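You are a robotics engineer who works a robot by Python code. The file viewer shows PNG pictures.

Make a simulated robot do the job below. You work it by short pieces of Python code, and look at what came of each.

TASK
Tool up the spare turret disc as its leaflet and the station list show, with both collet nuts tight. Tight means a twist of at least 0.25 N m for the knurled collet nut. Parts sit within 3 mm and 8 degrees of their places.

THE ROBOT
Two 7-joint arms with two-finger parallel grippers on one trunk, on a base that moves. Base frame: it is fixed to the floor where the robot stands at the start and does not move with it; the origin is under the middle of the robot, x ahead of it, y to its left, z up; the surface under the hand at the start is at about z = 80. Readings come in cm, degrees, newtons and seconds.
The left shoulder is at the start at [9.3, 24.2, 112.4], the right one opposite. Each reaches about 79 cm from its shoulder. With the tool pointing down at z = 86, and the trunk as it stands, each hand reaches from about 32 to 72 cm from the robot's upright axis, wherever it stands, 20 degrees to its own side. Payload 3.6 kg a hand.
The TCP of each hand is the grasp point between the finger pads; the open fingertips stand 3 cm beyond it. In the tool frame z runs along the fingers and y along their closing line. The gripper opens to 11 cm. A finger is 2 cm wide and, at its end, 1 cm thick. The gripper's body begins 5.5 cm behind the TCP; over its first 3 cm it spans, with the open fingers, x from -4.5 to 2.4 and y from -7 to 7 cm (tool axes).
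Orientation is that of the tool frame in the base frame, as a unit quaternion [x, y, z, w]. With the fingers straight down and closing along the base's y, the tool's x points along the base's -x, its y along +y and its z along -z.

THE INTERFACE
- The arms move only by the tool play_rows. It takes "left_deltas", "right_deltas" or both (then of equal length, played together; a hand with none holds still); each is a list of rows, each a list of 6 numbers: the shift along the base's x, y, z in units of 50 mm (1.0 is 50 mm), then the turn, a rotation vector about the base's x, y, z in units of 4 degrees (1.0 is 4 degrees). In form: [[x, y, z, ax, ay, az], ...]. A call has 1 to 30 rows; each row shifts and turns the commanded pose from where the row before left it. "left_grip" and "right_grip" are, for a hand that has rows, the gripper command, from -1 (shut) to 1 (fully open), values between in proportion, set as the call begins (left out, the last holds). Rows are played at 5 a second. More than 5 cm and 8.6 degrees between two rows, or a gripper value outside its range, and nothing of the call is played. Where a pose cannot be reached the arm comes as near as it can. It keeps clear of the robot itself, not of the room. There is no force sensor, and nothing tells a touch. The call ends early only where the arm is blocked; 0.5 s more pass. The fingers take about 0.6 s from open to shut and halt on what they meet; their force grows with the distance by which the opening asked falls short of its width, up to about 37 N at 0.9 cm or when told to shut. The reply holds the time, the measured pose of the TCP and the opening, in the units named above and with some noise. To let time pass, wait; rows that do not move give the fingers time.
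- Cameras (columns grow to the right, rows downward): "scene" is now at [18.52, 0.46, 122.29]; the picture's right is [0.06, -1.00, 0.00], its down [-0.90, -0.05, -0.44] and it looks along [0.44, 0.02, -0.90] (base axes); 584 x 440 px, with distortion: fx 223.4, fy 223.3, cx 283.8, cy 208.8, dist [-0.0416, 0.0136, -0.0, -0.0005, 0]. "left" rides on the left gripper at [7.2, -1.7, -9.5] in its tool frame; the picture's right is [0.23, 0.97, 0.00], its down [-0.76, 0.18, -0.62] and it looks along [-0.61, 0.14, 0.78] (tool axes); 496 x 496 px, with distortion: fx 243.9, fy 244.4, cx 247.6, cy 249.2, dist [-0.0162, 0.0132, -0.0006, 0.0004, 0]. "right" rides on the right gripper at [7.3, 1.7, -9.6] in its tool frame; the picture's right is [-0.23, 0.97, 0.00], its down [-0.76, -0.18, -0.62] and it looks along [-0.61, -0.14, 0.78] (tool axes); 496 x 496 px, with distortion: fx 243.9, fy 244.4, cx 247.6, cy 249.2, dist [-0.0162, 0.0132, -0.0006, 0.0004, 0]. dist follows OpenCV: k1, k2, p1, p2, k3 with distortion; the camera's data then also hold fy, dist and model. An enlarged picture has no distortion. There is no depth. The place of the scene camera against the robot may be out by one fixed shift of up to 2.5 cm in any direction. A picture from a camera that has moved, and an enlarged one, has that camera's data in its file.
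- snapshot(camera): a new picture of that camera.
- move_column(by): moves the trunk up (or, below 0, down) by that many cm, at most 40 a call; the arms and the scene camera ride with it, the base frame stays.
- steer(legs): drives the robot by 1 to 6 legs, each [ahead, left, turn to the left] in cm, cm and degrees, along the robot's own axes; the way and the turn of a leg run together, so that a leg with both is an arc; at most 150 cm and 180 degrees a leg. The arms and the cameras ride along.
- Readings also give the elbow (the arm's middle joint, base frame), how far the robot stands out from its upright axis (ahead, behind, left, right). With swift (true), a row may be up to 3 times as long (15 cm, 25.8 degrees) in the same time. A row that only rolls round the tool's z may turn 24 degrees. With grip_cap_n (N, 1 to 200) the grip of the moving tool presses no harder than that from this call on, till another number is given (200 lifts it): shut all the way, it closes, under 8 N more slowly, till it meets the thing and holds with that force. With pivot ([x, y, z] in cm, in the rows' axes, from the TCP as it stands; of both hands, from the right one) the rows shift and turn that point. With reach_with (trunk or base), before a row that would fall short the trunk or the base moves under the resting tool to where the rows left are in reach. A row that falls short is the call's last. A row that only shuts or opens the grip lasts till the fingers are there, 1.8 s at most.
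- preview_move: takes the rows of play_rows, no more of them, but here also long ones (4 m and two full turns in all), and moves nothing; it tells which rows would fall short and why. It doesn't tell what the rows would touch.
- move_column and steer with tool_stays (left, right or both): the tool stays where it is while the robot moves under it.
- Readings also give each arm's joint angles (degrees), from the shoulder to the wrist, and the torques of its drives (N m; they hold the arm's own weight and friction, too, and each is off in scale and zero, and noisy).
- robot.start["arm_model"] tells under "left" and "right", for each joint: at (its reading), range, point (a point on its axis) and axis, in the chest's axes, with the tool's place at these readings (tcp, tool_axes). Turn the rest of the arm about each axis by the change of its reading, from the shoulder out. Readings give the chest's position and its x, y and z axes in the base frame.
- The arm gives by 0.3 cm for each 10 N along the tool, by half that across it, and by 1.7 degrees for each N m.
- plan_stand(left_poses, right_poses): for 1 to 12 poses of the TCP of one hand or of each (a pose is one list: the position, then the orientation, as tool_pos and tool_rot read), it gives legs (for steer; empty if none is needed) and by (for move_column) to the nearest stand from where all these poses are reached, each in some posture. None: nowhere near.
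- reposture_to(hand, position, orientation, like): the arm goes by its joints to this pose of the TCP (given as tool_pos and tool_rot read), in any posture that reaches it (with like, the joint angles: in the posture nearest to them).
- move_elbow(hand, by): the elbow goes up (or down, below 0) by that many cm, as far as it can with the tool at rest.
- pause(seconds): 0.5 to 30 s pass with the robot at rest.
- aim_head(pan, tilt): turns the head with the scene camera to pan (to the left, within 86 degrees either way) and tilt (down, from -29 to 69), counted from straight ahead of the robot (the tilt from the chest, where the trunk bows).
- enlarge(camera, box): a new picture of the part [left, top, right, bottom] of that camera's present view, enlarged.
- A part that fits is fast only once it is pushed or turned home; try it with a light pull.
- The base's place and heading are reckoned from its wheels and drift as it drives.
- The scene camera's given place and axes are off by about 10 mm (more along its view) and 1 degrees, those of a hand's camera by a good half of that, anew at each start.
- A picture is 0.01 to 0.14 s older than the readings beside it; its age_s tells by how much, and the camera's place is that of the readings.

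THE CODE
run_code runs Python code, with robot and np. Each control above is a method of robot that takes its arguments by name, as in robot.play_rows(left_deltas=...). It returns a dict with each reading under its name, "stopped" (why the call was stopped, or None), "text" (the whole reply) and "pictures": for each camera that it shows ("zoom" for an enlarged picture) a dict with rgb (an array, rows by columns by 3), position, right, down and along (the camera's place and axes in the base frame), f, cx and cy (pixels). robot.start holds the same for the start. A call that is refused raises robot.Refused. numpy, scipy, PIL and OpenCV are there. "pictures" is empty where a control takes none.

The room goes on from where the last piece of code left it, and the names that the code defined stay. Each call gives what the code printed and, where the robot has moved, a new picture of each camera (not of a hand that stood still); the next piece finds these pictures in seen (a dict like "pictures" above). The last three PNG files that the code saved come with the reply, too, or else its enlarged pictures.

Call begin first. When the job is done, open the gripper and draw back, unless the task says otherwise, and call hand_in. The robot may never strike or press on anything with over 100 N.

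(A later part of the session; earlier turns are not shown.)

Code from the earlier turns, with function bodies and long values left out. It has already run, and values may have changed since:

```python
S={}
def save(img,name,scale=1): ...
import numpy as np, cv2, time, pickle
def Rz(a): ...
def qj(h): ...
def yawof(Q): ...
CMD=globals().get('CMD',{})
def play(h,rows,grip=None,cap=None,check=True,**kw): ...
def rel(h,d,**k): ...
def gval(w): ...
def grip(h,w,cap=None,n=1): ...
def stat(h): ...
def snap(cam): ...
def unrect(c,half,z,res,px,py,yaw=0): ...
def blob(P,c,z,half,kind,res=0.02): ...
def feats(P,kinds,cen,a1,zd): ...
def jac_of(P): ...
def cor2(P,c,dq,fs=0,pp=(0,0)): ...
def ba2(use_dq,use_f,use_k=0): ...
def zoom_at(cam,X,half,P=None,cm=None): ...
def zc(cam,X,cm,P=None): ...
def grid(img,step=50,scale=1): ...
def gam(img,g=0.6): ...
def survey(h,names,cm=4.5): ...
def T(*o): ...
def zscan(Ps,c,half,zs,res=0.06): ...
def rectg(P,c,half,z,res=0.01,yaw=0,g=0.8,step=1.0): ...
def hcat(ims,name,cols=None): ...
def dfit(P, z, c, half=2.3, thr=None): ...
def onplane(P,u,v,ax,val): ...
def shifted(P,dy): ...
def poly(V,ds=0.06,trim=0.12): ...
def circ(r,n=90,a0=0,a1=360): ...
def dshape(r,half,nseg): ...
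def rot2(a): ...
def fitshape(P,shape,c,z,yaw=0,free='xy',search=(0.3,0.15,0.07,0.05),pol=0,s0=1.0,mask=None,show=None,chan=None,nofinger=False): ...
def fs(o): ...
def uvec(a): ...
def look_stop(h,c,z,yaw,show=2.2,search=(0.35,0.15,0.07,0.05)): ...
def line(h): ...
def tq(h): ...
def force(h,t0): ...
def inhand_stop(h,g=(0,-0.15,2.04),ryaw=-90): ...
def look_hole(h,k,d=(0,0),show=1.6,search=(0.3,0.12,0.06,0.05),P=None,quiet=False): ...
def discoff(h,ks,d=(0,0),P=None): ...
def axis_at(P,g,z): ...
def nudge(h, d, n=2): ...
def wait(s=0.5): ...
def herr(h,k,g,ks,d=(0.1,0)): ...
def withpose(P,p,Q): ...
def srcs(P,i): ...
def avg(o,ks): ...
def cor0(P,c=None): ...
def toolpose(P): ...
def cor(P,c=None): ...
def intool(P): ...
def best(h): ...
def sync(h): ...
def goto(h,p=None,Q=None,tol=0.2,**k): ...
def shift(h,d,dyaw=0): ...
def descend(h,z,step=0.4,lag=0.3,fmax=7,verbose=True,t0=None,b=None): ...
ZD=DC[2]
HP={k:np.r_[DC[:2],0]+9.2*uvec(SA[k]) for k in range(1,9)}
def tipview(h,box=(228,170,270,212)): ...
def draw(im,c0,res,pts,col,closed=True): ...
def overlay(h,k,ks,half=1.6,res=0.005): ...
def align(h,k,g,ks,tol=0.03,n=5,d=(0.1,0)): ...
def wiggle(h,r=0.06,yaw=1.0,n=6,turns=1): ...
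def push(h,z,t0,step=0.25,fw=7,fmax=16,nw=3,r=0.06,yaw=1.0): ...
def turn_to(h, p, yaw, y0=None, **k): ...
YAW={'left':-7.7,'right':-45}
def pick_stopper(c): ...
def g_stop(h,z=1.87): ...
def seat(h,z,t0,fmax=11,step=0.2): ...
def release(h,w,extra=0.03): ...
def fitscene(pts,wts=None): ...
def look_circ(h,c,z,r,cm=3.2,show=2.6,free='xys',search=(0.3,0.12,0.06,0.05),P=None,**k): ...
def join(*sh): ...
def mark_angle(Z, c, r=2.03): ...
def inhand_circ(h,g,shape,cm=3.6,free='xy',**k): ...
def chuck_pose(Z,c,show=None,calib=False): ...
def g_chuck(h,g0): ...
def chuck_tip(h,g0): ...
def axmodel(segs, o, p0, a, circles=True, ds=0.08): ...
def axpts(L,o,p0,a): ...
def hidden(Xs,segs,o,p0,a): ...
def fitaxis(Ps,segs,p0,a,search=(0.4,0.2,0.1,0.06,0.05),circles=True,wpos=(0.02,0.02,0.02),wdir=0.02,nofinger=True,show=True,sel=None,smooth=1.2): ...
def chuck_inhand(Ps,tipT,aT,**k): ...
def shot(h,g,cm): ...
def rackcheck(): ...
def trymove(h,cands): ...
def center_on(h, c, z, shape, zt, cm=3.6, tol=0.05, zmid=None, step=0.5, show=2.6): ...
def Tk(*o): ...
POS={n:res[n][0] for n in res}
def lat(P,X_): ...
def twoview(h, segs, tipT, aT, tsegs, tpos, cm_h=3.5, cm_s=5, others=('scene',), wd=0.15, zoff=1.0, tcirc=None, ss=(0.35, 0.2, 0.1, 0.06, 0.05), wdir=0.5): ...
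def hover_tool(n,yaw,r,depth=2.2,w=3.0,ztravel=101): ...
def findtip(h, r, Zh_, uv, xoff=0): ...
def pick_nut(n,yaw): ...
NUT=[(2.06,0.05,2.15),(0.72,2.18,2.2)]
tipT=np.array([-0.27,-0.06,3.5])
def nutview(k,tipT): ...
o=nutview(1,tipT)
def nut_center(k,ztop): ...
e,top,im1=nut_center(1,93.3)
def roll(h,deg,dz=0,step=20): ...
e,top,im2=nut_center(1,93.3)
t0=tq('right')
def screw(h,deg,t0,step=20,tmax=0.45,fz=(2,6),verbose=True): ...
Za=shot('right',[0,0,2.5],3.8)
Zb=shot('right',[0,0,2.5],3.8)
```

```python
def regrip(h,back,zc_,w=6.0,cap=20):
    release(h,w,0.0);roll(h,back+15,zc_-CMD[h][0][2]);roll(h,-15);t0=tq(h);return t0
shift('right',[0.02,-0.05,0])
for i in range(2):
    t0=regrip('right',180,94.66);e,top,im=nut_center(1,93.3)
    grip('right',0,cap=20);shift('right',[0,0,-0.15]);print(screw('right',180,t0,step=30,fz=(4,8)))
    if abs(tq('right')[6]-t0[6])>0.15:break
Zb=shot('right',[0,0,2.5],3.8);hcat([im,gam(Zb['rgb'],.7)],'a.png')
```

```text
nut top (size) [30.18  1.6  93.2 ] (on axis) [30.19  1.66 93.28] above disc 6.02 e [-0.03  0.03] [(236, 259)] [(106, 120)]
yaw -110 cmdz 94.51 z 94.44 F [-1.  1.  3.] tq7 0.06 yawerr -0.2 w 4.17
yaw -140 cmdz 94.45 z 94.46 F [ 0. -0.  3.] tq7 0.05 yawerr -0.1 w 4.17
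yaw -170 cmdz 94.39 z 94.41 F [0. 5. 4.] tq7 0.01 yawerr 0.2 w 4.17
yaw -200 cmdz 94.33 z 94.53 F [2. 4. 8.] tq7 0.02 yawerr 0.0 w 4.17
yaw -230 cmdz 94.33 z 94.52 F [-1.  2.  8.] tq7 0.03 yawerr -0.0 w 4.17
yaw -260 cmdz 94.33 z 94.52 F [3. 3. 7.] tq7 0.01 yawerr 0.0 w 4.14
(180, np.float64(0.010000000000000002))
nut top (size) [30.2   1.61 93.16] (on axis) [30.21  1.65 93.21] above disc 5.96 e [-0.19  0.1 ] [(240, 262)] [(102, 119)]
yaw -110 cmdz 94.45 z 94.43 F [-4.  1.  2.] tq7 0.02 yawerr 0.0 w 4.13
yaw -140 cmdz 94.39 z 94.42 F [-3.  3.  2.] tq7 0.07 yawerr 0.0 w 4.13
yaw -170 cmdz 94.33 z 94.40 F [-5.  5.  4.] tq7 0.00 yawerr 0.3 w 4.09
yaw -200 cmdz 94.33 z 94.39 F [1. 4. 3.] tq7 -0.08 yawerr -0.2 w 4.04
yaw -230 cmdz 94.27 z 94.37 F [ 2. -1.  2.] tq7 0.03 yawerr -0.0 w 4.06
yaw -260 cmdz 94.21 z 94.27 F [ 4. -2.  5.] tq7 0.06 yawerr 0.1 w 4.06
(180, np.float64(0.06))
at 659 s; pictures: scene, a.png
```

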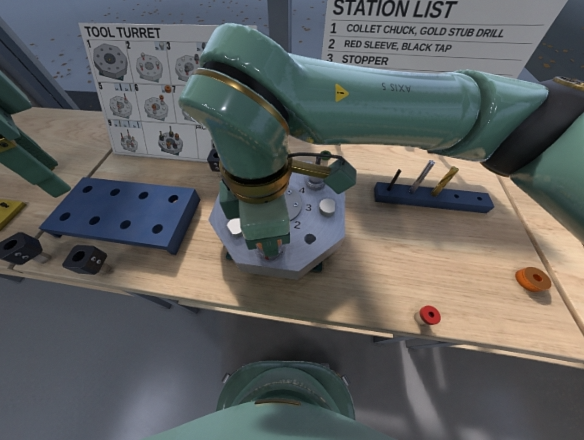

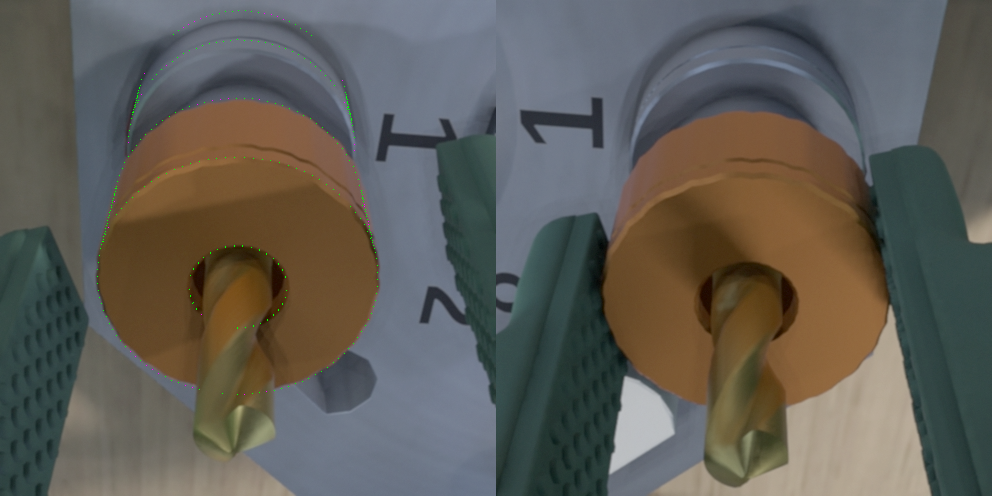

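```python
def stroke(k,ztop,zc_,deg=180,step=20,tmax=0.45,cap=22,back=None):
    t0=regrip('right',back if back is not None else Y0-YAW['right'],zc_);e,top,im=nut_center(k,ztop)
    n=Rz(YAW['right'])[:2,1];el=n*(n@e)
    if abs(n@e)>0.06:shift('right',el*.7)
    grip('right',0,cap=cap);shift('right',[0,0,-0.1]);r=screw('right',deg,t0,step=step,fz=(2,6),tmax=tmax);return r,t0,im
Y0=-80
for i in range(2):
    (dn,m),t0,im=stroke(1,93.0,best('right')[0][2]+0.05)
    if abs(m)>0.3:break
Zb=shot('right',[0,0,2.5],3.8);hcat([im,gam(Zb['rgb'],.7)],'a.png')
```

```text
nut top (size) [30.28  1.65 93.02] (on axis) [30.27  1.62 92.98] above disc 5.47 e [-0.09 -0.13] [(223, 258)] [(125, 130)]
yaw -100 cmdz 94.22 z 94.12 F [1. 2. 1.] tq7 0.04 yawerr -0.1 w 4.04
yaw -120 cmdz 94.16 z 94.11 F [ 3. -2.  3.] tq7 0.05 yawerr -0.2 w 4.04
yaw -140 cmdz 94.16 z 94.05 F [ 3. -2.  3.] tq7 -0.01 yawerr -0.4 w 4.04
yaw -160 cmdz 94.16 z 94.07 F [ 3. -5.  1.] tq7 -0.08 yawerr -0.1 w 4.04
yaw -180 cmdz 94.10 z 94.05 F [ 4. -5.  3.] tq7 0.03 yawerr 0.1 w 4.04
yaw -200 cmdz 94.10 z 94.05 F [ 5. -5.  1.] tq7 0.02 yawerr 0.0 w 4.04
yaw -220 cmdz 94.04 z 94.03 F [ 6. -6.  4.] tq7 0.06 yawerr -0.1 w 4.04
yaw -240 cmdz 94.04 z 94.08 F [ 8. -7.  3.] tq7 0.03 yawerr 0.1 w 4.04
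yaw -260 cmdz 94.04 z 94.10 F [ 6. -2.  3.] tq7 0.04 yawerr 0.3 w 4.04
nut top (size) [30.22  1.62 92.97] (on axis) [30.22  1.58 92.92] above disc 5.41 e [ 0.08 -0.03] [(214, 247)] [(119, 129)]
yaw -100 cmdz 94.05 z 93.84 F [ 1. -2.  4.] tq7 0.04 yawerr 0.0 w 4.03
yaw -120 cmdz 94.05 z 93.84 F [-0. -2.  4.] tq7 0.08 yawerr 0.2 w 4.03
yaw -140 cmdz 94.05 z 93.83 F [-2.  2. -0.] tq7 0.00 yawerr -0.1 w 4.03
yaw -160 cmdz 93.99 z 93.81 F [-1. -3.  1.] tq7 -0.02 yawerr -0.1 w 4.03
yaw -180 cmdz 93.93 z 93.79 F [-1. -3.  3.] tq7 0.05 yawerr 0.0 w 4.03
yaw -200 cmdz 93.93 z 93.79 F [-0.  1.  3.] tq7 0.06 yawerr -0.1 w 4.03
yaw -220 cmdz 93.93 z 93.81 F [ 0. -0.  3.] tq7 0.07 yawerr -0.1 w 4.03
yaw -240 cmdz 93.93 z 93.79 F [ 1. -0.  2.] tq7 0.07 yawerr -0.1 w 4.03
yaw -260 cmdz 93.93 z 93.81 F [1. 2. 2.] tq7 0.06 yawerr 0.0 w 4.03
at 682 s; pictures: scene, right, a.png
```

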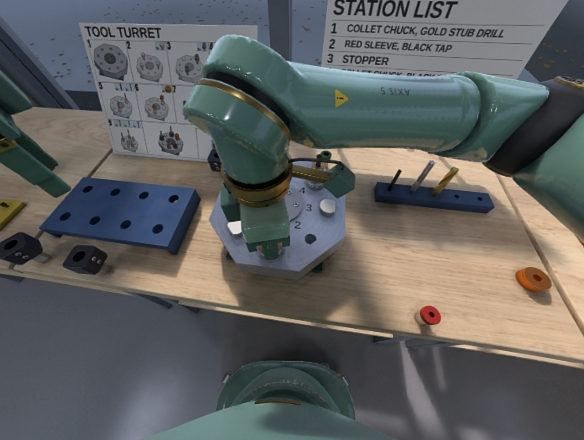

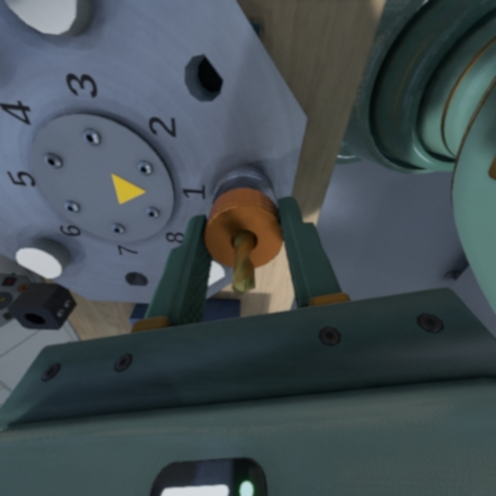

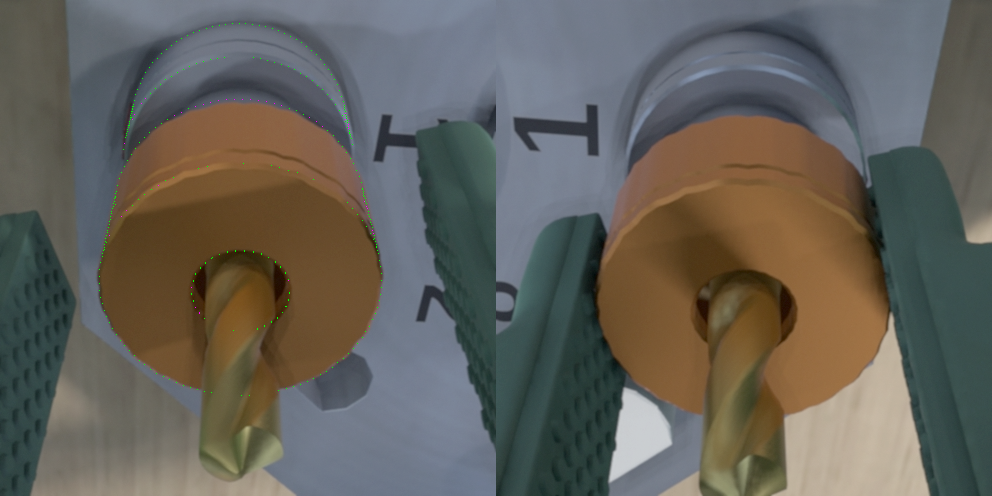

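```python
for i in range(2):
    (dn,m),t0,im=stroke(1,92.85,94.3)
    if abs(m)>0.3:break
Zb=shot('right',[0,0,2.5],3.8);hcat([im,gam(Zb['rgb'],.7)],'a.png')
```

```text
nut top (size) [30.29  1.67 92.9 ] (on axis) [30.28  1.61 92.82] above disc 5.39 e [-0.   -0.12] [(219, 254)] [(107, 128)]
yaw -100 cmdz 94.14 z 94.10 F [-1.  2.  3.] tq7 0.03 yawerr 0.1 w 4.06
yaw -120 cmdz 94.14 z 94.08 F [-2.  3.  3.] tq7 0.06 yawerr 0.0 w 4.06
yaw -140 cmdz 94.14 z 94.06 F [-1.  3.  2.] tq7 0.02 yawerr -0.1 w 4.06
yaw -160 cmdz 94.08 z 94.06 F [ 2. -0.  6.] tq7 0.04 yawerr -0.0 w 4.06
yaw -180 cmdz 94.08 z 94.04 F [2. 2. 3.] tq7 0.06 yawerr 0.2 w 4.06
yaw -200 cmdz 94.08 z 94.00 F [5. 0. 6.] tq7 0.04 yawerr 0.1 w 4.06
yaw -220 cmdz 94.08 z 93.99 F [ 3. -0.  5.] tq7 0.07 yawerr -0.1 w 4.06
yaw -240 cmdz 94.08 z 93.97 F [ 4. -0.  7.] tq7 0.08 yawerr 0.2 w 4.06
yaw -260 cmdz 94.13 z 93.97 F [ 4. -3.  3.] tq7 0.04 yawerr 0.2 w 4.06
nut top (size) [30.23  1.61 92.76] (on axis) [30.22  1.56 92.7 ] above disc 5.25 e [-0.11 -0.16] [(235, 256)] [(120, 128)]
yaw -100 cmdz 94.14 z 94.07 F [5. 1. 1.] tq7 0.03 yawerr 0.1 w 4.06
yaw -120 cmdz 94.08 z 94.05 F [1. 0. 0.] tq7 0.03 yawerr 0.2 w 4.06
yaw -140 cmdz 94.02 z 94.02 F [ 3. -1.  3.] tq7 -0.04 yawerr 0.1 w 4.06
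yaw -160 cmdz 94.02 z 94.03 F [ 5. -2.  5.] tq7 0.03 yawerr 0.1 w 4.06
yaw -180 cmdz 94.02 z 94.00 F [ 6. -0.  4.] tq7 -0.03 yawerr -0.0 w 4.03
yaw -200 cmdz 94.02 z 94.02 F [ 7. -2.  3.] tq7 0.05 yawerr 0.1 w 4.03
yaw -220 cmdz 94.02 z 94.00 F [ 6. -0.  2.] tq7 0.01 yawerr -0.1 w 4.03
yaw -240 cmdz 94.02 z 94.02 F [ 5. -3.  2.] tq7 0.04 yawerr 0.3 w 4.03
yaw -260 cmdz 94.02 z 93.97 F [ 6. -7.  2.] tq7 0.01 yawerr 0.2 w 4.03
at 705 s; pictures: scene, a.png
```

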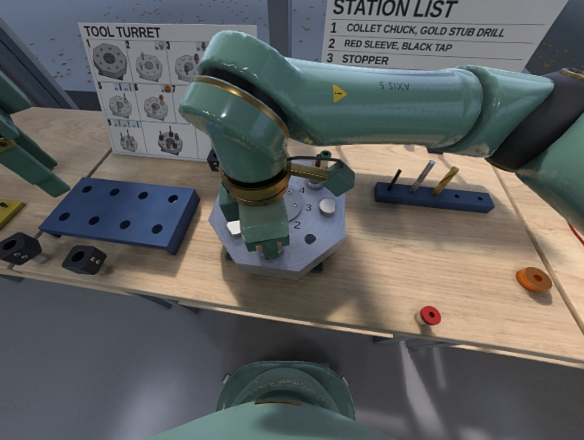

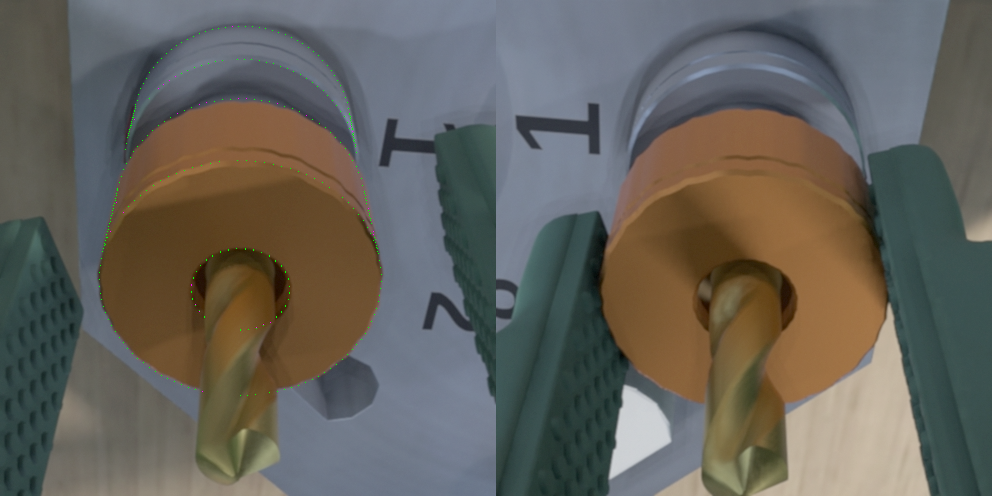

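```python
for i in range(2):
    (dn,m),t0,im=stroke(1,92.7,94.15)
    if abs(m)>0.3:break
Zb=shot('right',[0,0,2.5],3.8);hcat([im,gam(Zb['rgb'],.7)],'a.png')
```

```text
nut top (size) [30.27  1.59 92.77] (on axis) [30.27  1.53 92.68] above disc 5.29 e [ 0.03 -0.06] [(220, 254)] [(108, 125)]
yaw -100 cmdz 94.05 z 93.98 F [ 7. -2.  4.] tq7 0.02 yawerr -0.3 w 4.04
yaw -120 cmdz 94.05 z 93.97 F [ 7. -2.  4.] tq7 0.02 yawerr -0.1 w 4.04
yaw -140 cmdz 94.05 z 93.99 F [ 7. -1.  1.] tq7 -0.05 yawerr -0.1 w 4.04
yaw -160 cmdz 93.99 z 93.98 F [5. 1. 2.] tq7 0.00 yawerr 0.2 w 4.04
yaw -180 cmdz 93.99 z 93.91 F [7. 0. 3.] tq7 -0.04 yawerr 0.1 w 4.04
yaw -200 cmdz 93.99 z 93.91 F [5. 1. 0.] tq7 0.00 yawerr -0.0 w 4.04
yaw -220 cmdz 93.93 z 93.92 F [ 9. -0.  2.] tq7 -0.01 yawerr -0.3 w 4.04
yaw -240 cmdz 93.93 z 93.91 F [ 7. -0.  2.] tq7 0.05 yawerr 0.1 w 4.04
yaw -260 cmdz 93.93 z 93.90 F [ 8. -1.  2.] tq7 0.04 yawerr 0.2 w 4.04
nut top (size) [30.21  1.63 92.69] (on axis) [30.2   1.56 92.59] above disc 5.23 e [ 0.12 -0.06] [(231, 255)] [(110, 123)]
yaw -100 cmdz 93.99 z 93.82 F [2. 1. 3.] tq7 0.18 yawerr 0.1 w 4.04
yaw -105 cmdz 93.99 z 93.82 F [ 1. -3.  3.] tq7 0.13 yawerr 0.5 w 4.04
yaw -110 cmdz 93.99 z 93.84 F [ 2. -2.  4.] tq7 0.16 yawerr 0.4 w 4.04
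yaw -115 cmdz 93.99 z 93.83 F [-0.  2.  3.] tq7 0.19 yawerr 0.4 w 4.04
yaw -120 cmdz 93.99 z 93.82 F [-1.  1.  3.] tq7 0.28 yawerr 0.6 w 4.04
yaw -125 cmdz 93.99 z 93.82 F [-1. -1.  2.] tq7 0.25 yawerr 0.5 w 4.04
yaw -130 cmdz 93.99 z 93.83 F [-1. -1.  3.] tq7 0.28 yawerr 0.6 w 4.04
yaw -135 cmdz 93.99 z 93.82 F [-1.  0.  3.] tq7 0.31 yawerr 0.8 w 4.04
yaw -140 cmdz 93.99 z 93.83 F [-1.  2.  3.] tq7 0.36 yawerr 0.8 w 4.04
yaw -145 cmdz 93.99 z 93.82 F [-0. -3.  3.] tq7 0.34 yawerr 0.8 w 4.04
yaw -150 cmdz 93.99 z 93.80 F [-1.  1. -0.] tq7 0.38 yawerr 0.9 w 4.04
yaw -155 cmdz 93.93 z 93.82 F [2. 2. 2.] tq7 0.42 yawerr 0.6 w 4.05
yaw -160 cmdz 93.87 z 93.88 F [2. 1. 4.] tq7 0.42 yawerr 1.0 w 4.07
yaw -165 cmdz 93.87 z 93.84 F [ 2. -2.  5.] tq7 0.41 yawerr 0.7 w 4.09
yaw -170 cmdz 93.87 z 93.83 F [ 0. -2.  2.] tq7 0.19 yawerr 0.3 w 4.15
yaw -175 cmdz 93.87 z 93.80 F [1. 0. 2.] tq7 0.32 yawerr 0.6 w 4.18
yaw -180 cmdz 93.81 z 93.78 F [-0.  2.  2.] tq7 0.26 yawerr 0.8 w 4.18
yaw -185 cmdz 93.81 z 93.71 F [ 0. -0.  2.] tq7 0.15 yawerr 0.4 w 4.17
yaw -190 cmdz 93.75 z 93.71 F [1. 4. 2.] tq7 0.07 yawerr 0.0 w 4.08
yaw -195 cmdz 93.69 z 93.67 F [2. 1. 4.] tq7 0.41 yawerr 0.7 w 4.08
yaw -200 cmdz 93.69 z 93.60 F [0. 1. 2.] tq7 0.47 yawerr 0.9 w 4.09
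at 735 s; pictures: scene, right, a.png
```

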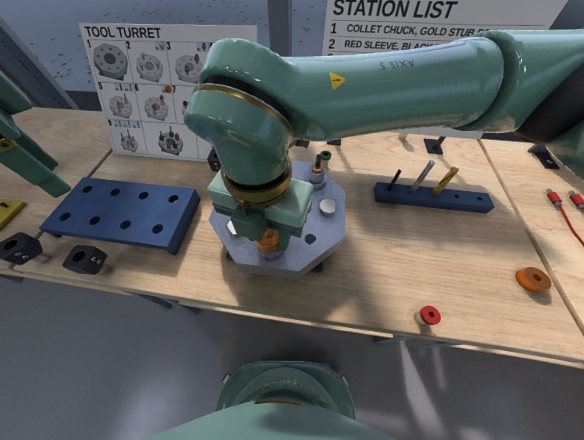

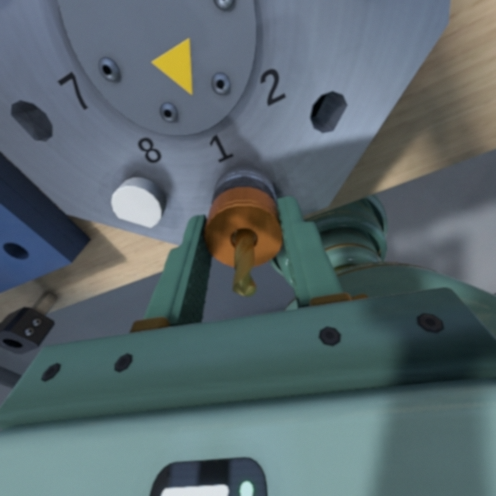

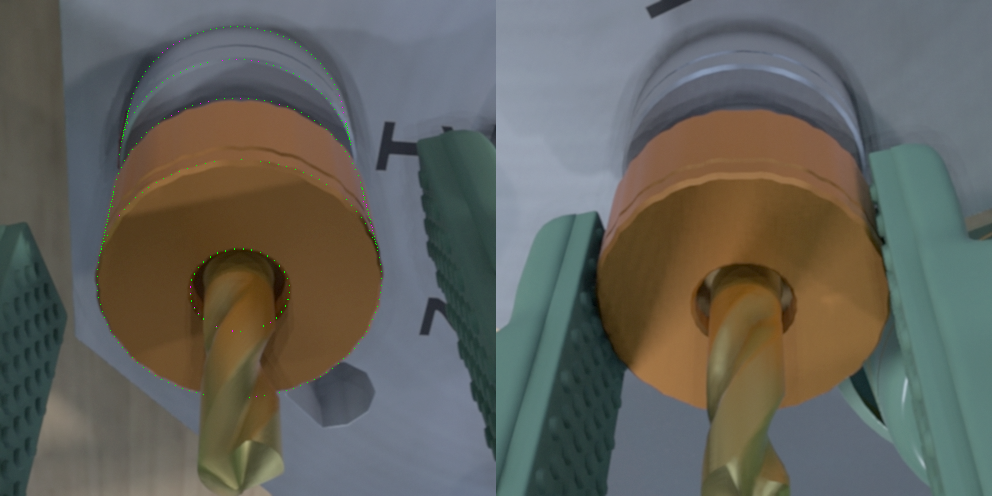

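```python
roll('right',0.8);release('right',6.0,0.0);rel('right',[0,0,8.5],v=1.5)
Zs1=zc('scene',[HP[1][0],HP[1][1],92],5)
def nut_on_table(c):
    h='right';Z=zc(h,[c[0],c[1],81.5],3.8);tp,tR=toolpose(Z)
    f=fitaxis([Z],NUT,[c[0],c[1],80.0],[0,0,1],search=(0.3,0.15,0.08,0.06),wpos=(.03,.03,3),wdir=5);e=(f['p']-tp)[:2];print(f['p'],'e',e,f['inl']);return f,e
c=POS['nut2'];turn_to('right',[30,-30,102],-150);turn_to('right',[c[0],c[1],92],-120);goto('right',[c[0],c[1],87],v=1.5)
f,e=nut_on_table(c);shift('right',np.r_[e,-2]);descend('right',83.45,step=0.5,verbose=1)
f,e=nut_on_table(f['p'])
if np.linalg.norm(e)>.06:shift('right',e*.9);f,e=nut_on_table(f['p'])
print('width',grip('right',0,cap=18));rel('right',[0,0,2],v=0.7);rel('right',[0,0,16],v=2.2)
turn_to('right',[HP[4][0],HP[4][1],101.2],-100,v=2);stat('right')
tipT=np.array([-0.05,0,3.5]);o=nutview(4,tipT);print(o['tipT']);hcat(o['ims']+[Zs1['rgb']],'a.png')
```

```text
[ 26.91 -46.59  79.99] e [-0.05 -0.04] [(199, 236)]
cmd 83.45 z 83.56 lag 0.12 F [0. 0. 0.]
free
[ 26.94 -46.57  80.  ] e [-0.1   0.08] [(178, 217)]
[ 27.   -46.61  79.98] e [-0.03  0.02] [(191, 217)]
width 4.06
right p [ 45.08  -6.91 101.26] yaw -99.8 z [ 0.  0. -1.] w 4.06 err [ 0.03 -0.07  0.06] [ 0.07 -0.09  0.18] q [ 105.   21.  -81.   92. -130.  124.  -52.]
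  right e [ 0.03  0.17 -4.37] tilt [ 0.23 -0.92] inl [(176, 184)] [(361, 398)]
  scene e [ 0.5   0.   -5.39] tilt [-0.39 -0.21] inl [(128, 138)] [(256, 426)]
e [-0.06  0.05 -4.84] res [ 0.04  0.08  0.07  0.05 -0.07 -0.02]
[-0.21 -0.07  3.77]
at 762 s; pictures: scene, right, a.png
```

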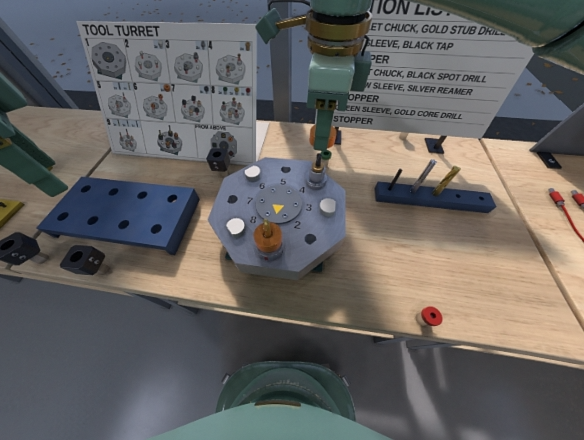

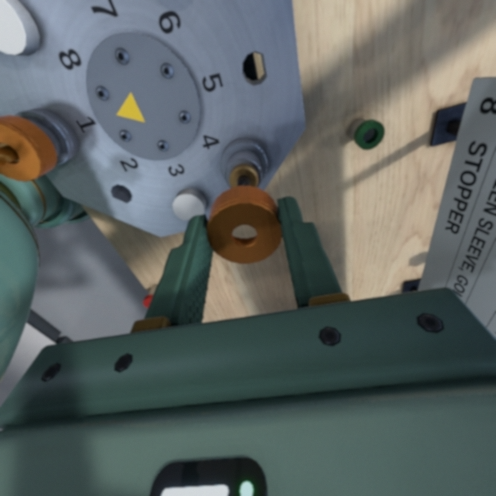

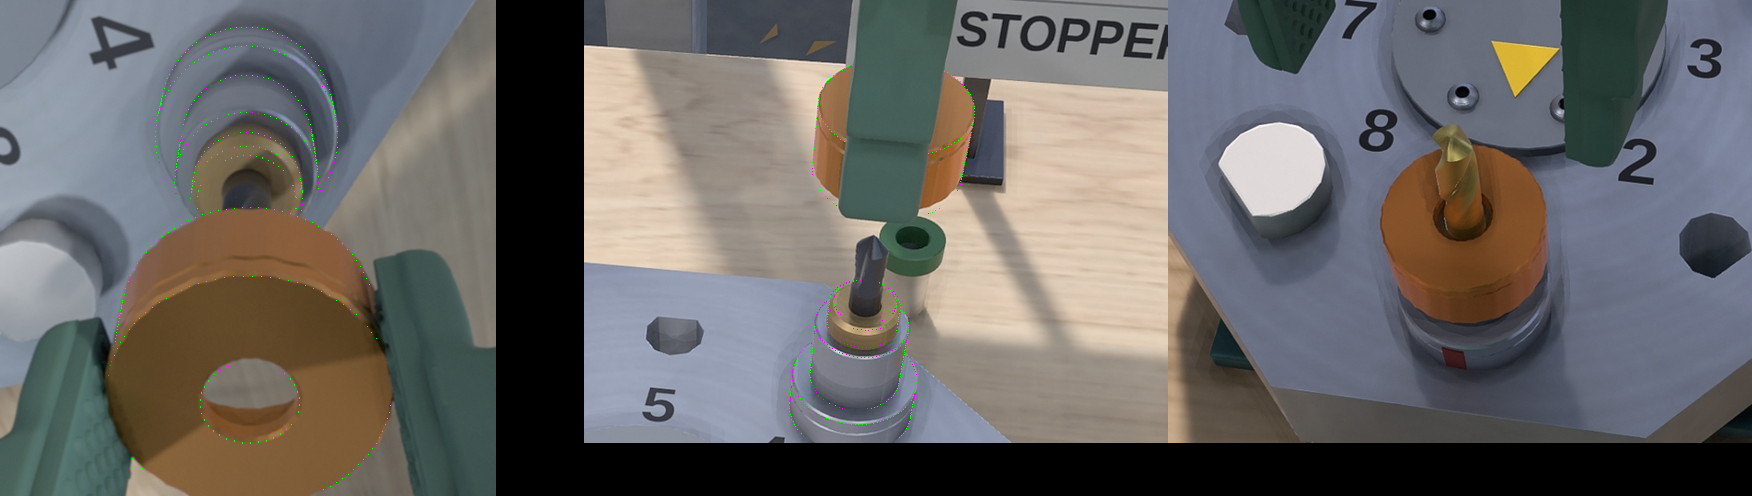

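```python
tipT=np.array([-0.12,-0.04,3.6]);shift('right',np.r_[o['e'],-1.3]);t0=tq('right')
ok=descend('right',96.5,step=0.5,fmax=4,lag=0.25,verbose=2)
for i in range(2):
    o=nutview(4,tipT)
    if np.linalg.norm(o['e'])<0.04:break
    shift('right',o['e']*.8)
ims=o['ims'];t0=tq('right')
ok=push('right',94.0,t0,step=0.2,fw=4,fmax=6.5,nw=1,r=0.05,yaw=0)
o=nutview(4,tipT);hcat(ims+o['ims'],'a.png',2);stat('right')
```

```text
cmd 96.90 z 96.97 lag 0.08 F [ 0. -3.  0.]
cmd 96.50 z 96.53 lag 0.04 F [ 2. -0.  2.]
free
  right e [0.13 0.3  0.09] tilt [ 0.33 -1.16] inl [(201, 209)] [(198, 203)]
  scene e [ 0.04  0.2  -0.25] tilt [-0.96  0.06] inl [(121, 140)] [(221, 288)]
e [ 0.06  0.18 -0.21] res [ 0.02  0.03  0.05  0.02 -0.03 -0.  ]
  right e [0.03 0.09 0.11] tilt [ 0.38 -0.99] inl [(197, 201)] [(173, 180)]
  scene e [-0.12  0.03 -0.19] tilt [-1.19  0.35] inl [(111, 144)] [(226, 286)]
e [-0.04 -0.01 -0.19] res [ 0.02  0.04  0.05  0.02 -0.04  0.  ]
cmd 96.50 z 96.63 F [0. 0. 0.] M [0. 0. 0.]
cmd 96.30 z 96.35 F [0. 2. 2.] M [-0.52  0.12 -0.02]
cmd 96.10 z 96.29 F [0. 2. 2.] M [-0.51  0.07 -0.07]
cmd 95.90 z 96.08 F [1. 1. 2.] M [-0.2   0.16  0.01]
cmd 95.70 z 95.85 F [0. 2. 2.] M [-0.44  0.09 -0.06]
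cmd 95.50 z 95.54 F [ 1. -0.  2.] M [-0.11  0.3   0.01]
cmd 95.30 z 95.37 F [1. 0. 1.] M [-0.19  0.15 -0.03]
cmd 95.10 z 95.16 F [1. 1. 2.] M [-0.2   0.2  -0.04]
cmd 94.90 z 95.02 F [2. 2. 3.] M [-0.49  0.23 -0.05]
cmd 94.70 z 94.97 F [1. 5. 8.] M [-0.69  0.35 -0.05]
  wiggled: z 94.99 F [2. 1. 5.]
cmd 94.55 z 95.00 F [ 3. -1. 14.] M [-0.63 -0.14  0.  ]
  right e [0.02 0.   1.63] tilt [-0.06 -0.9 ] inl [(189, 200)] [(149, 153)]
  scene e [-0.07 -0.08  1.13] tilt [-4.94  0.64] inl [(121, 129)] [(182, 215)]
e [-0.07 -0.12  1.24] res [ 0.03  0.05  0.06  0.03 -0.05 -0.  ]
right p [45.06 -6.66 94.9 ] yaw -100.3 z [ 0.01 -0.   -1.  ] w 4.04 err [ 0.06 -0.01  0.35] [-0.19 -0.31 -0.3 ] q [  98.   22.  -82.   94. -134.  119.  -48.]
at 774 s; pictures: scene, right, a.png
```

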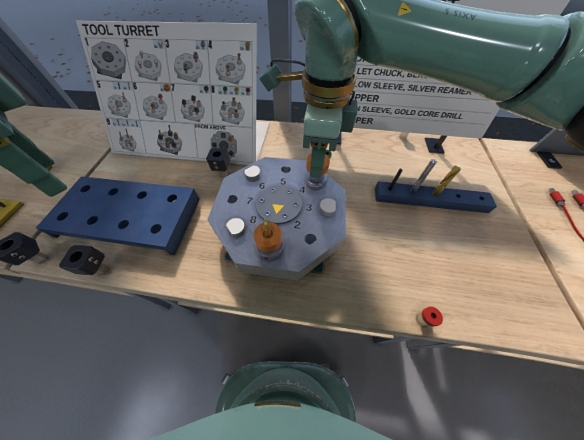

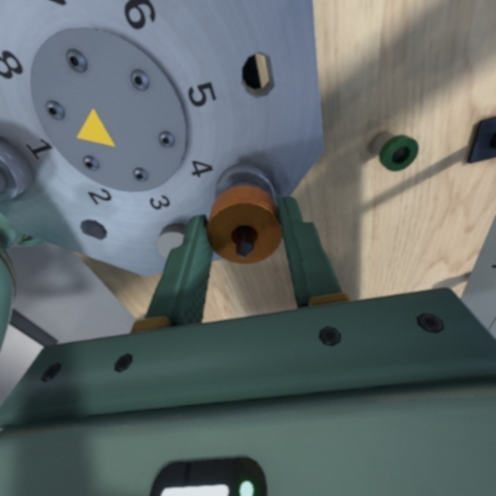

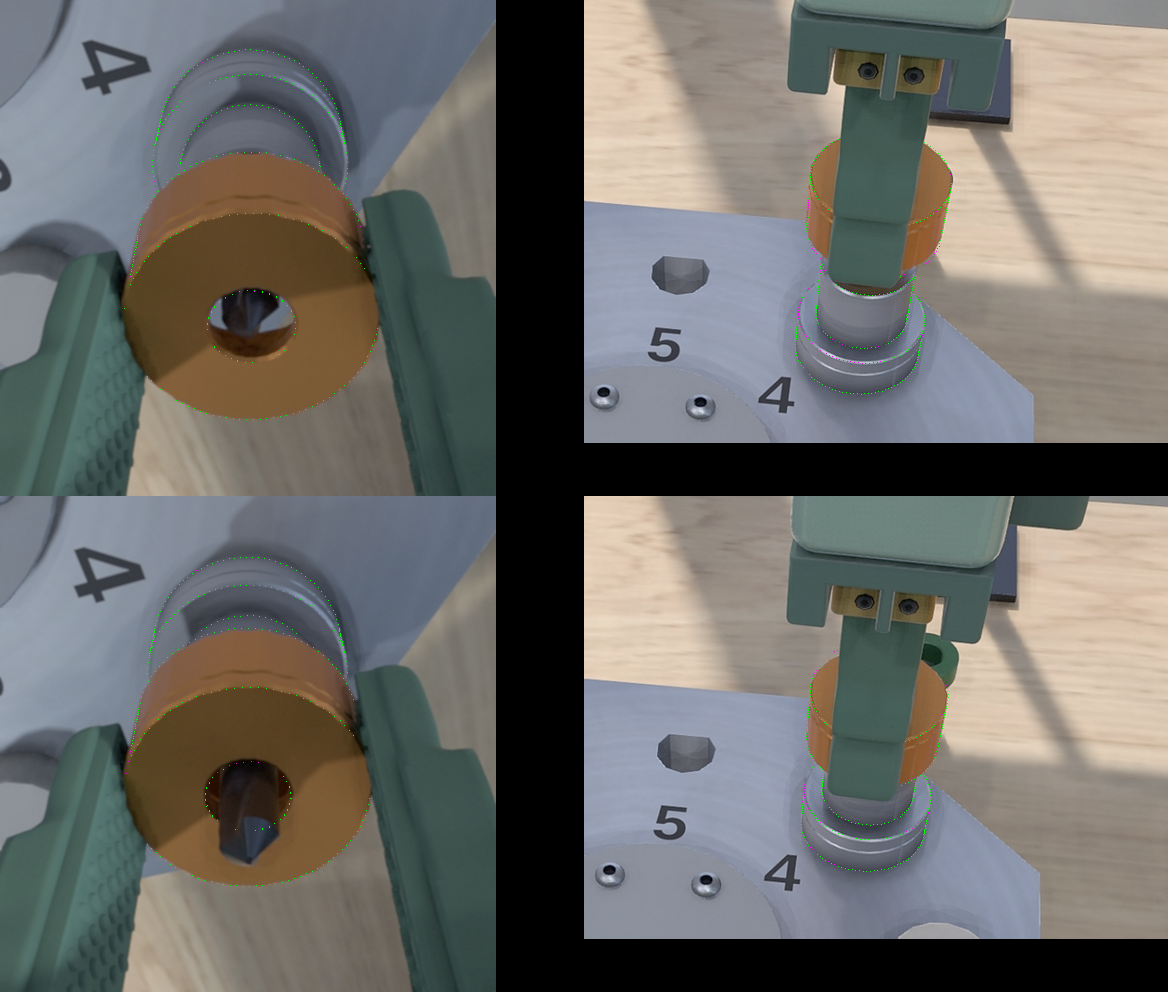

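```python
release('right',6.0,0.0);shift('right',[0,0,94.7-CMD['right'][0][2]])
roll('right',-80);e,top,im1=nut_center(4,93.3);n=Rz(YAW['right'])[:2,1];shift('right',n*(n@e))
Y0=-90
for i in range(3):
    (dn,m),t0,im=stroke(4,93.25,94.7-0.08*i,step=30)
    if abs(m)>0.3:break
Zb=shot('right',[0,0,2.5],3.8);hcat([im,gam(Zb['rgb'],.7)],'a.png')
```

```text
nut top (size) [44.98 -6.83 93.39] (on axis) [44.88 -6.8  93.23] above disc 5.77 e [-0.11 -0.08] [(209, 232)] [(121, 129)]
nut top (size) [44.94 -7.01 93.28] (on axis) [44.93 -7.05 93.22] above disc 5.84 e [ 0.01 -0.18] [(216, 266)] [(123, 127)]
yaw -120 cmdz 94.60 z 94.70 F [ 1. -4.  2.] tq7 0.01 yawerr -0.1 w 4.17
yaw -150 cmdz 94.54 z 94.70 F [ 3. -6.  2.] tq7 0.05 yawerr -0.0 w 4.17
yaw -180 cmdz 94.54 z 94.69 F [ 4. -8.  4.] tq7 0.06 yawerr -0.2 w 4.17
yaw -210 cmdz 94.54 z 94.65 F [ 4. -7.  4.] tq7 0.03 yawerr -0.4 w 4.17
yaw -240 cmdz 94.54 z 94.67 F [ 3. -5.  4.] tq7 0.03 yawerr -0.3 w 4.17
yaw -270 cmdz 94.54 z 94.67 F [ 2. -7.  4.] tq7 0.03 yawerr -0.4 w 4.17
nut top (size) [44.95 -6.98 93.2 ] (on axis) [44.94 -7.03 93.13] above disc 5.76 e [-0.12 -0.26] [(207, 265)] [(121, 126)]
yaw -120 cmdz 94.46 z 94.76 F [6. 0. 5.] tq7 0.03 yawerr 0.2 w 4.16
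yaw -150 cmdz 94.46 z 94.61 F [ 7. -1.  5.] tq7 0.06 yawerr 0.0 w 4.16
yaw -180 cmdz 94.46 z 94.67 F [ 7. -0.  3.] tq7 0.05 yawerr 0.1 w 4.16
yaw -210 cmdz 94.46 z 94.67 F [ 9. -6.  5.] tq7 0.03 yawerr 0.1 w 4.16
yaw -240 cmdz 94.46 z 94.68 F [ 7. -2.  5.] tq7 0.02 yawerr 0.1 w 4.11
yaw -270 cmdz 94.46 z 94.65 F [ 6. -0.  1.] tq7 0.01 yawerr -0.2 w 4.01
nut top (size) [44.98 -7.06 93.14] (on axis) [44.96 -7.12 93.06] above disc 5.69 e [ 0.05 -0.28] [(216, 267)] [(123, 128)]
yaw -120 cmdz 94.44 z 94.67 F [3. 2. 1.] tq7 0.15 yawerr -0.1 w 4.05
yaw -150 cmdz 94.38 z 94.65 F [ 5. -2.  5.] tq7 0.12 yawerr -0.1 w 4.05
yaw -180 cmdz 94.38 z 94.68 F [ 7. -2.  6.] tq7 0.09 yawerr 0.2 w 4.05
yaw -210 cmdz 94.38 z 94.67 F [ 8. -7.  5.] tq7 0.09 yawerr 0.2 w 4.05
yaw -240 cmdz 94.38 z 94.67 F [ 6. -9.  2.] tq7 0.05 yawerr 0.2 w 4.05
yaw -270 cmdz 94.38 z 94.62 F [ 6. -7.  2.] tq7 0.11 yawerr -0.0 w 4.05
at 810 s; pictures: scene, right, a.png
```

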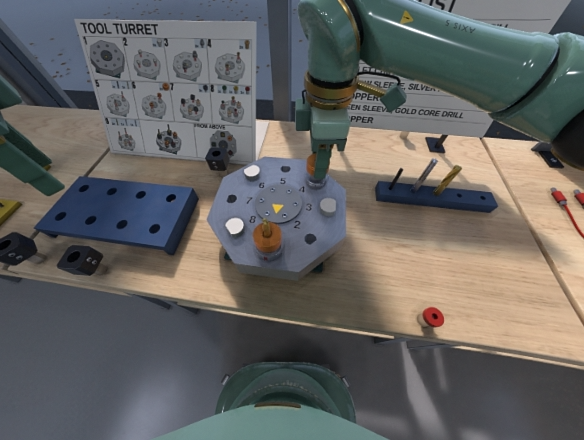

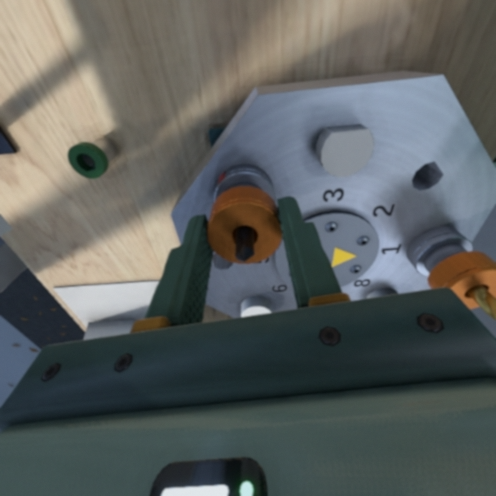

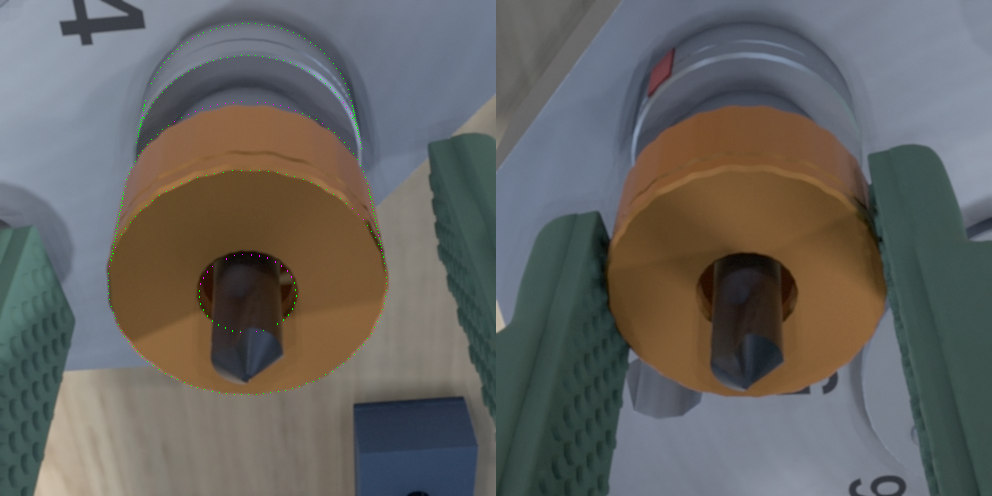

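```python
def screw(h,deg,t0,step=20,tmax=0.45,fz=(2,6),verbose=True):
    done=0;m=0;log=[]
    while done<deg-1e-6:
        F=force(h,t0);dz=-0.05 if F[2]<fz[0] else (0.05 if F[2]>fz[1] else 0)
        if abs(m)>0.15:dz=max(dz,0)
        if np.linalg.norm(F[:2])>4.5:shift(h,np.clip(F[:2]*0.008,-.06,.06))
        d=min(step,deg-done);roll(h,-d,dz);done+=d;F=force(h,t0);m=tq(h)[6]-t0[6]
        log.append('yaw %.0f z %.2f F %s tq7 %.2f yawerr %.1f w %.2f'%(YAW[h],best(h)[0][2],F[:3].round(0),m,(yawof(best(h)[1])-YAW[h]+180)%360-180,S[h+'_width']))
        if abs(m)>tmax:break
        if abs(m)>0.16:step=min(step,5)
    print('\n'.join(log if step<=5 else log[-1:]))
    return done,m
shift('right',[0.06,-0.12,0])
for i in range(5):
    (dn,m),t0,im=stroke(4,93.0-0.07*i,94.35-0.07*i,step=30 if i<3 else 20,cap=28,tmax=0.46)
    if abs(m)>0.2:break
Zb=shot('right',[0,0,2.5],3.8);hcat([im,gam(Zb['rgb'],.7)],'a.png')
```

```text
nut top (size) [44.95 -7.   93.11] (on axis) [44.93 -7.09 92.98] above disc 5.60 e [ 0.06 -0.11] [(208, 256)] [(122, 126)]
yaw -270 z 94.45 F [4. 3. 3.] tq7 0.03 yawerr 0.0 w 4.06
nut top (size) [44.98 -6.91 93.05] (on axis) [44.96 -6.99 92.94] above disc 5.54 e [-0.15 -0.05] [(215, 261)] [(118, 125)]
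yaw -270 z 94.38 F [6. 2. 0.] tq7 0.01 yawerr 0.3 w 4.04
nut top (size) [44.93 -6.97 92.95] (on axis) [44.91 -7.05 92.83] above disc 5.46 e [-0.08 -0.11] [(199, 251)] [(119, 124)]
yaw -270 z 94.32 F [ 5. -1.  1.] tq7 0.05 yawerr 0.1 w 4.04
nut top (size) [44.92 -6.95 92.84] (on axis) [44.91 -7.01 92.75] above disc 5.38 e [-0.05 -0.13] [(217, 263)] [(119, 123)]
yaw -270 z 94.26 F [3. 1. 4.] tq7 0.03 yawerr 0.3 w 4.05
nut top (size) [44.97 -6.94 92.78] (on axis) [44.96 -7.   92.7 ] above disc 5.33 e [-0.25 -0.17] [(215, 261)] [(121, 123)]
yaw -270 z 94.00 F [3. 4. 3.] tq7 0.09 yawerr -0.0 w 4.05
at 872 s; pictures: scene, right, a.png
```

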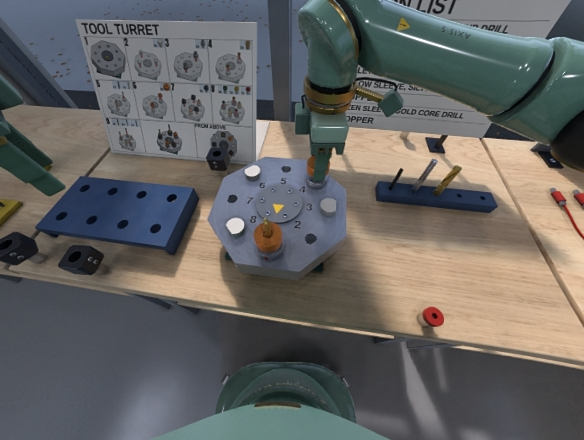

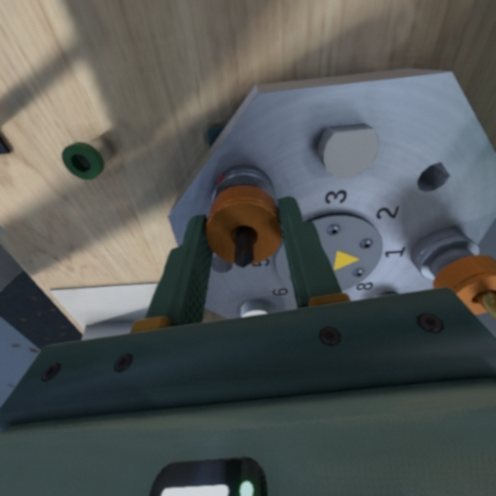

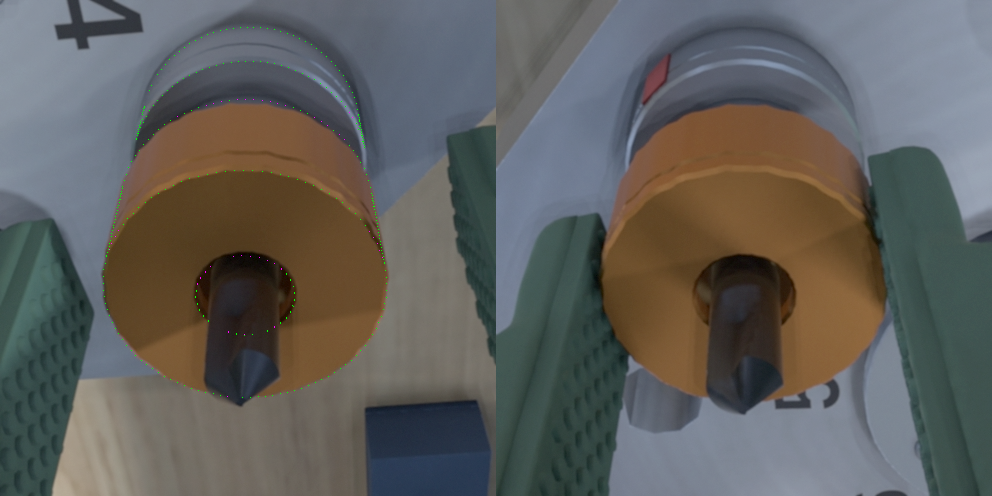

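```python
for i in range(2):
    (dn,m),t0,im=stroke(4,92.65,94.05,step=15,cap=28,tmax=0.46)
    if abs(m)>0.3:break
Zb=shot('right',[0,0,2.5],3.8);hcat([im,gam(Zb['rgb'],.7)],'a.png')
```

```text
nut top (size) [44.8  -6.92 92.69] (on axis) [44.79 -6.98 92.61] above disc 5.23 e [ 0.06 -0.14] [(216, 262)] [(116, 122)]
yaw -105 z 94.32 F [-0. -1.  3.] tq7 0.10 yawerr -0.1 w 4.03
yaw -120 z 94.30 F [-2. -2.  3.] tq7 0.11 yawerr 0.2 w 4.03
yaw -135 z 94.31 F [-2.  0.  3.] tq7 0.22 yawerr 0.6 w 4.03
yaw -140 z 94.30 F [-2.  1.  2.] tq7 0.21 yawerr 0.4 w 4.03
yaw -145 z 94.31 F [-1.  1.  3.] tq7 0.24 yawerr 0.5 w 4.03
yaw -150 z 94.34 F [-0.  1.  4.] tq7 0.30 yawerr 0.5 w 4.03
yaw -155 z 94.36 F [-2.  2.  3.] tq7 0.32 yawerr 0.5 w 4.03
yaw -160 z 94.38 F [-4. -2.  3.] tq7 0.34 yawerr 0.6 w 4.03
yaw -165 z 94.39 F [-1.  0.  3.] tq7 0.36 yawerr 0.6 w 4.03
yaw -170 z 94.38 F [0. 0. 3.] tq7 0.43 yawerr 0.8 w 4.03
yaw -175 z 94.38 F [-0.  1.  3.] tq7 0.41 yawerr 1.1 w 4.03
yaw -180 z 94.40 F [-1. -0.  3.] tq7 0.46 yawerr 0.7 w 4.03
yaw -185 z 94.36 F [-0.  0.  3.] tq7 0.50 yawerr 0.9 w 4.03
at 886 s; pictures: scene, right, a.png
```

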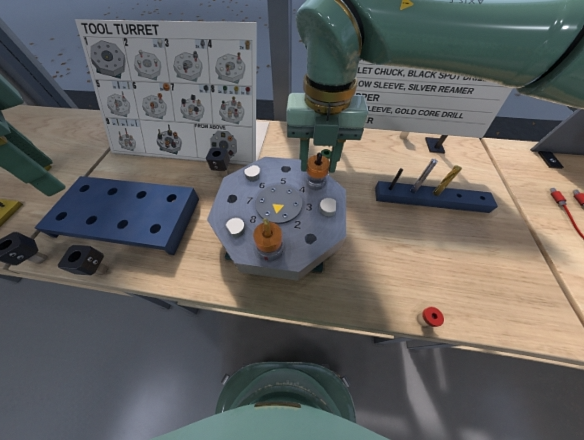

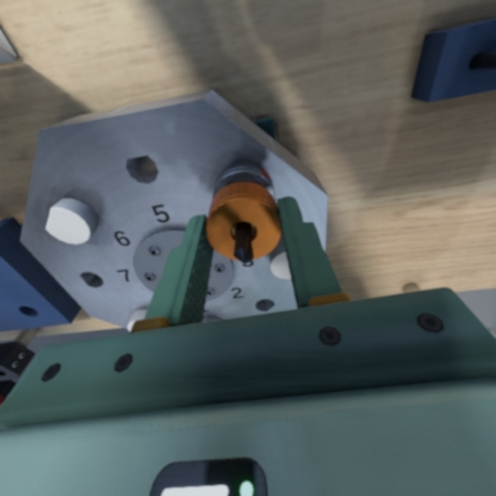

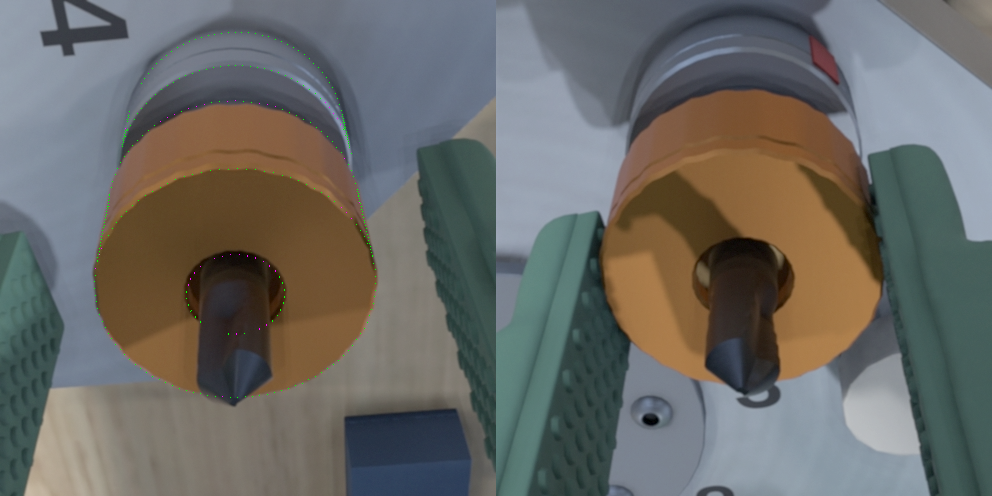

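```python
roll('right',0.8);release('right',6.0,0.0);rel('right',[0,0,8.5],v=1.5);turn_to('right',[36,-34,103],-150)
turn_to('left',[28.5,35.1,97],-92,grip=gval(6.5));goto('left',[28.5,35.1,93],v=1.5);stat('left')
Z=zc('left',[28.5,35.1,86.7],4)
hcat([rectg(Z,(28.5,35.1),3,86.75,0.01,g=0.55),gam(Z['rgb'],.55)],'a.png')
Zs=zc('scene',[29.5,42,84],10);save(gam(Zs['rgb'],.7),'b.png',1.5)
```

```text
left p [28.64 35.2  92.82] yaw -92.3 z [ 0.    0.01 -1.  ] w 6.49 err [ 0.14  0.1  -0.18] [ 0.32 -0.01 -0.27] q [ 102.   87.  -92.  137.  124. -109.   -7.]
at 898 s; pictures: scene, right, left, a.png, b.png
```

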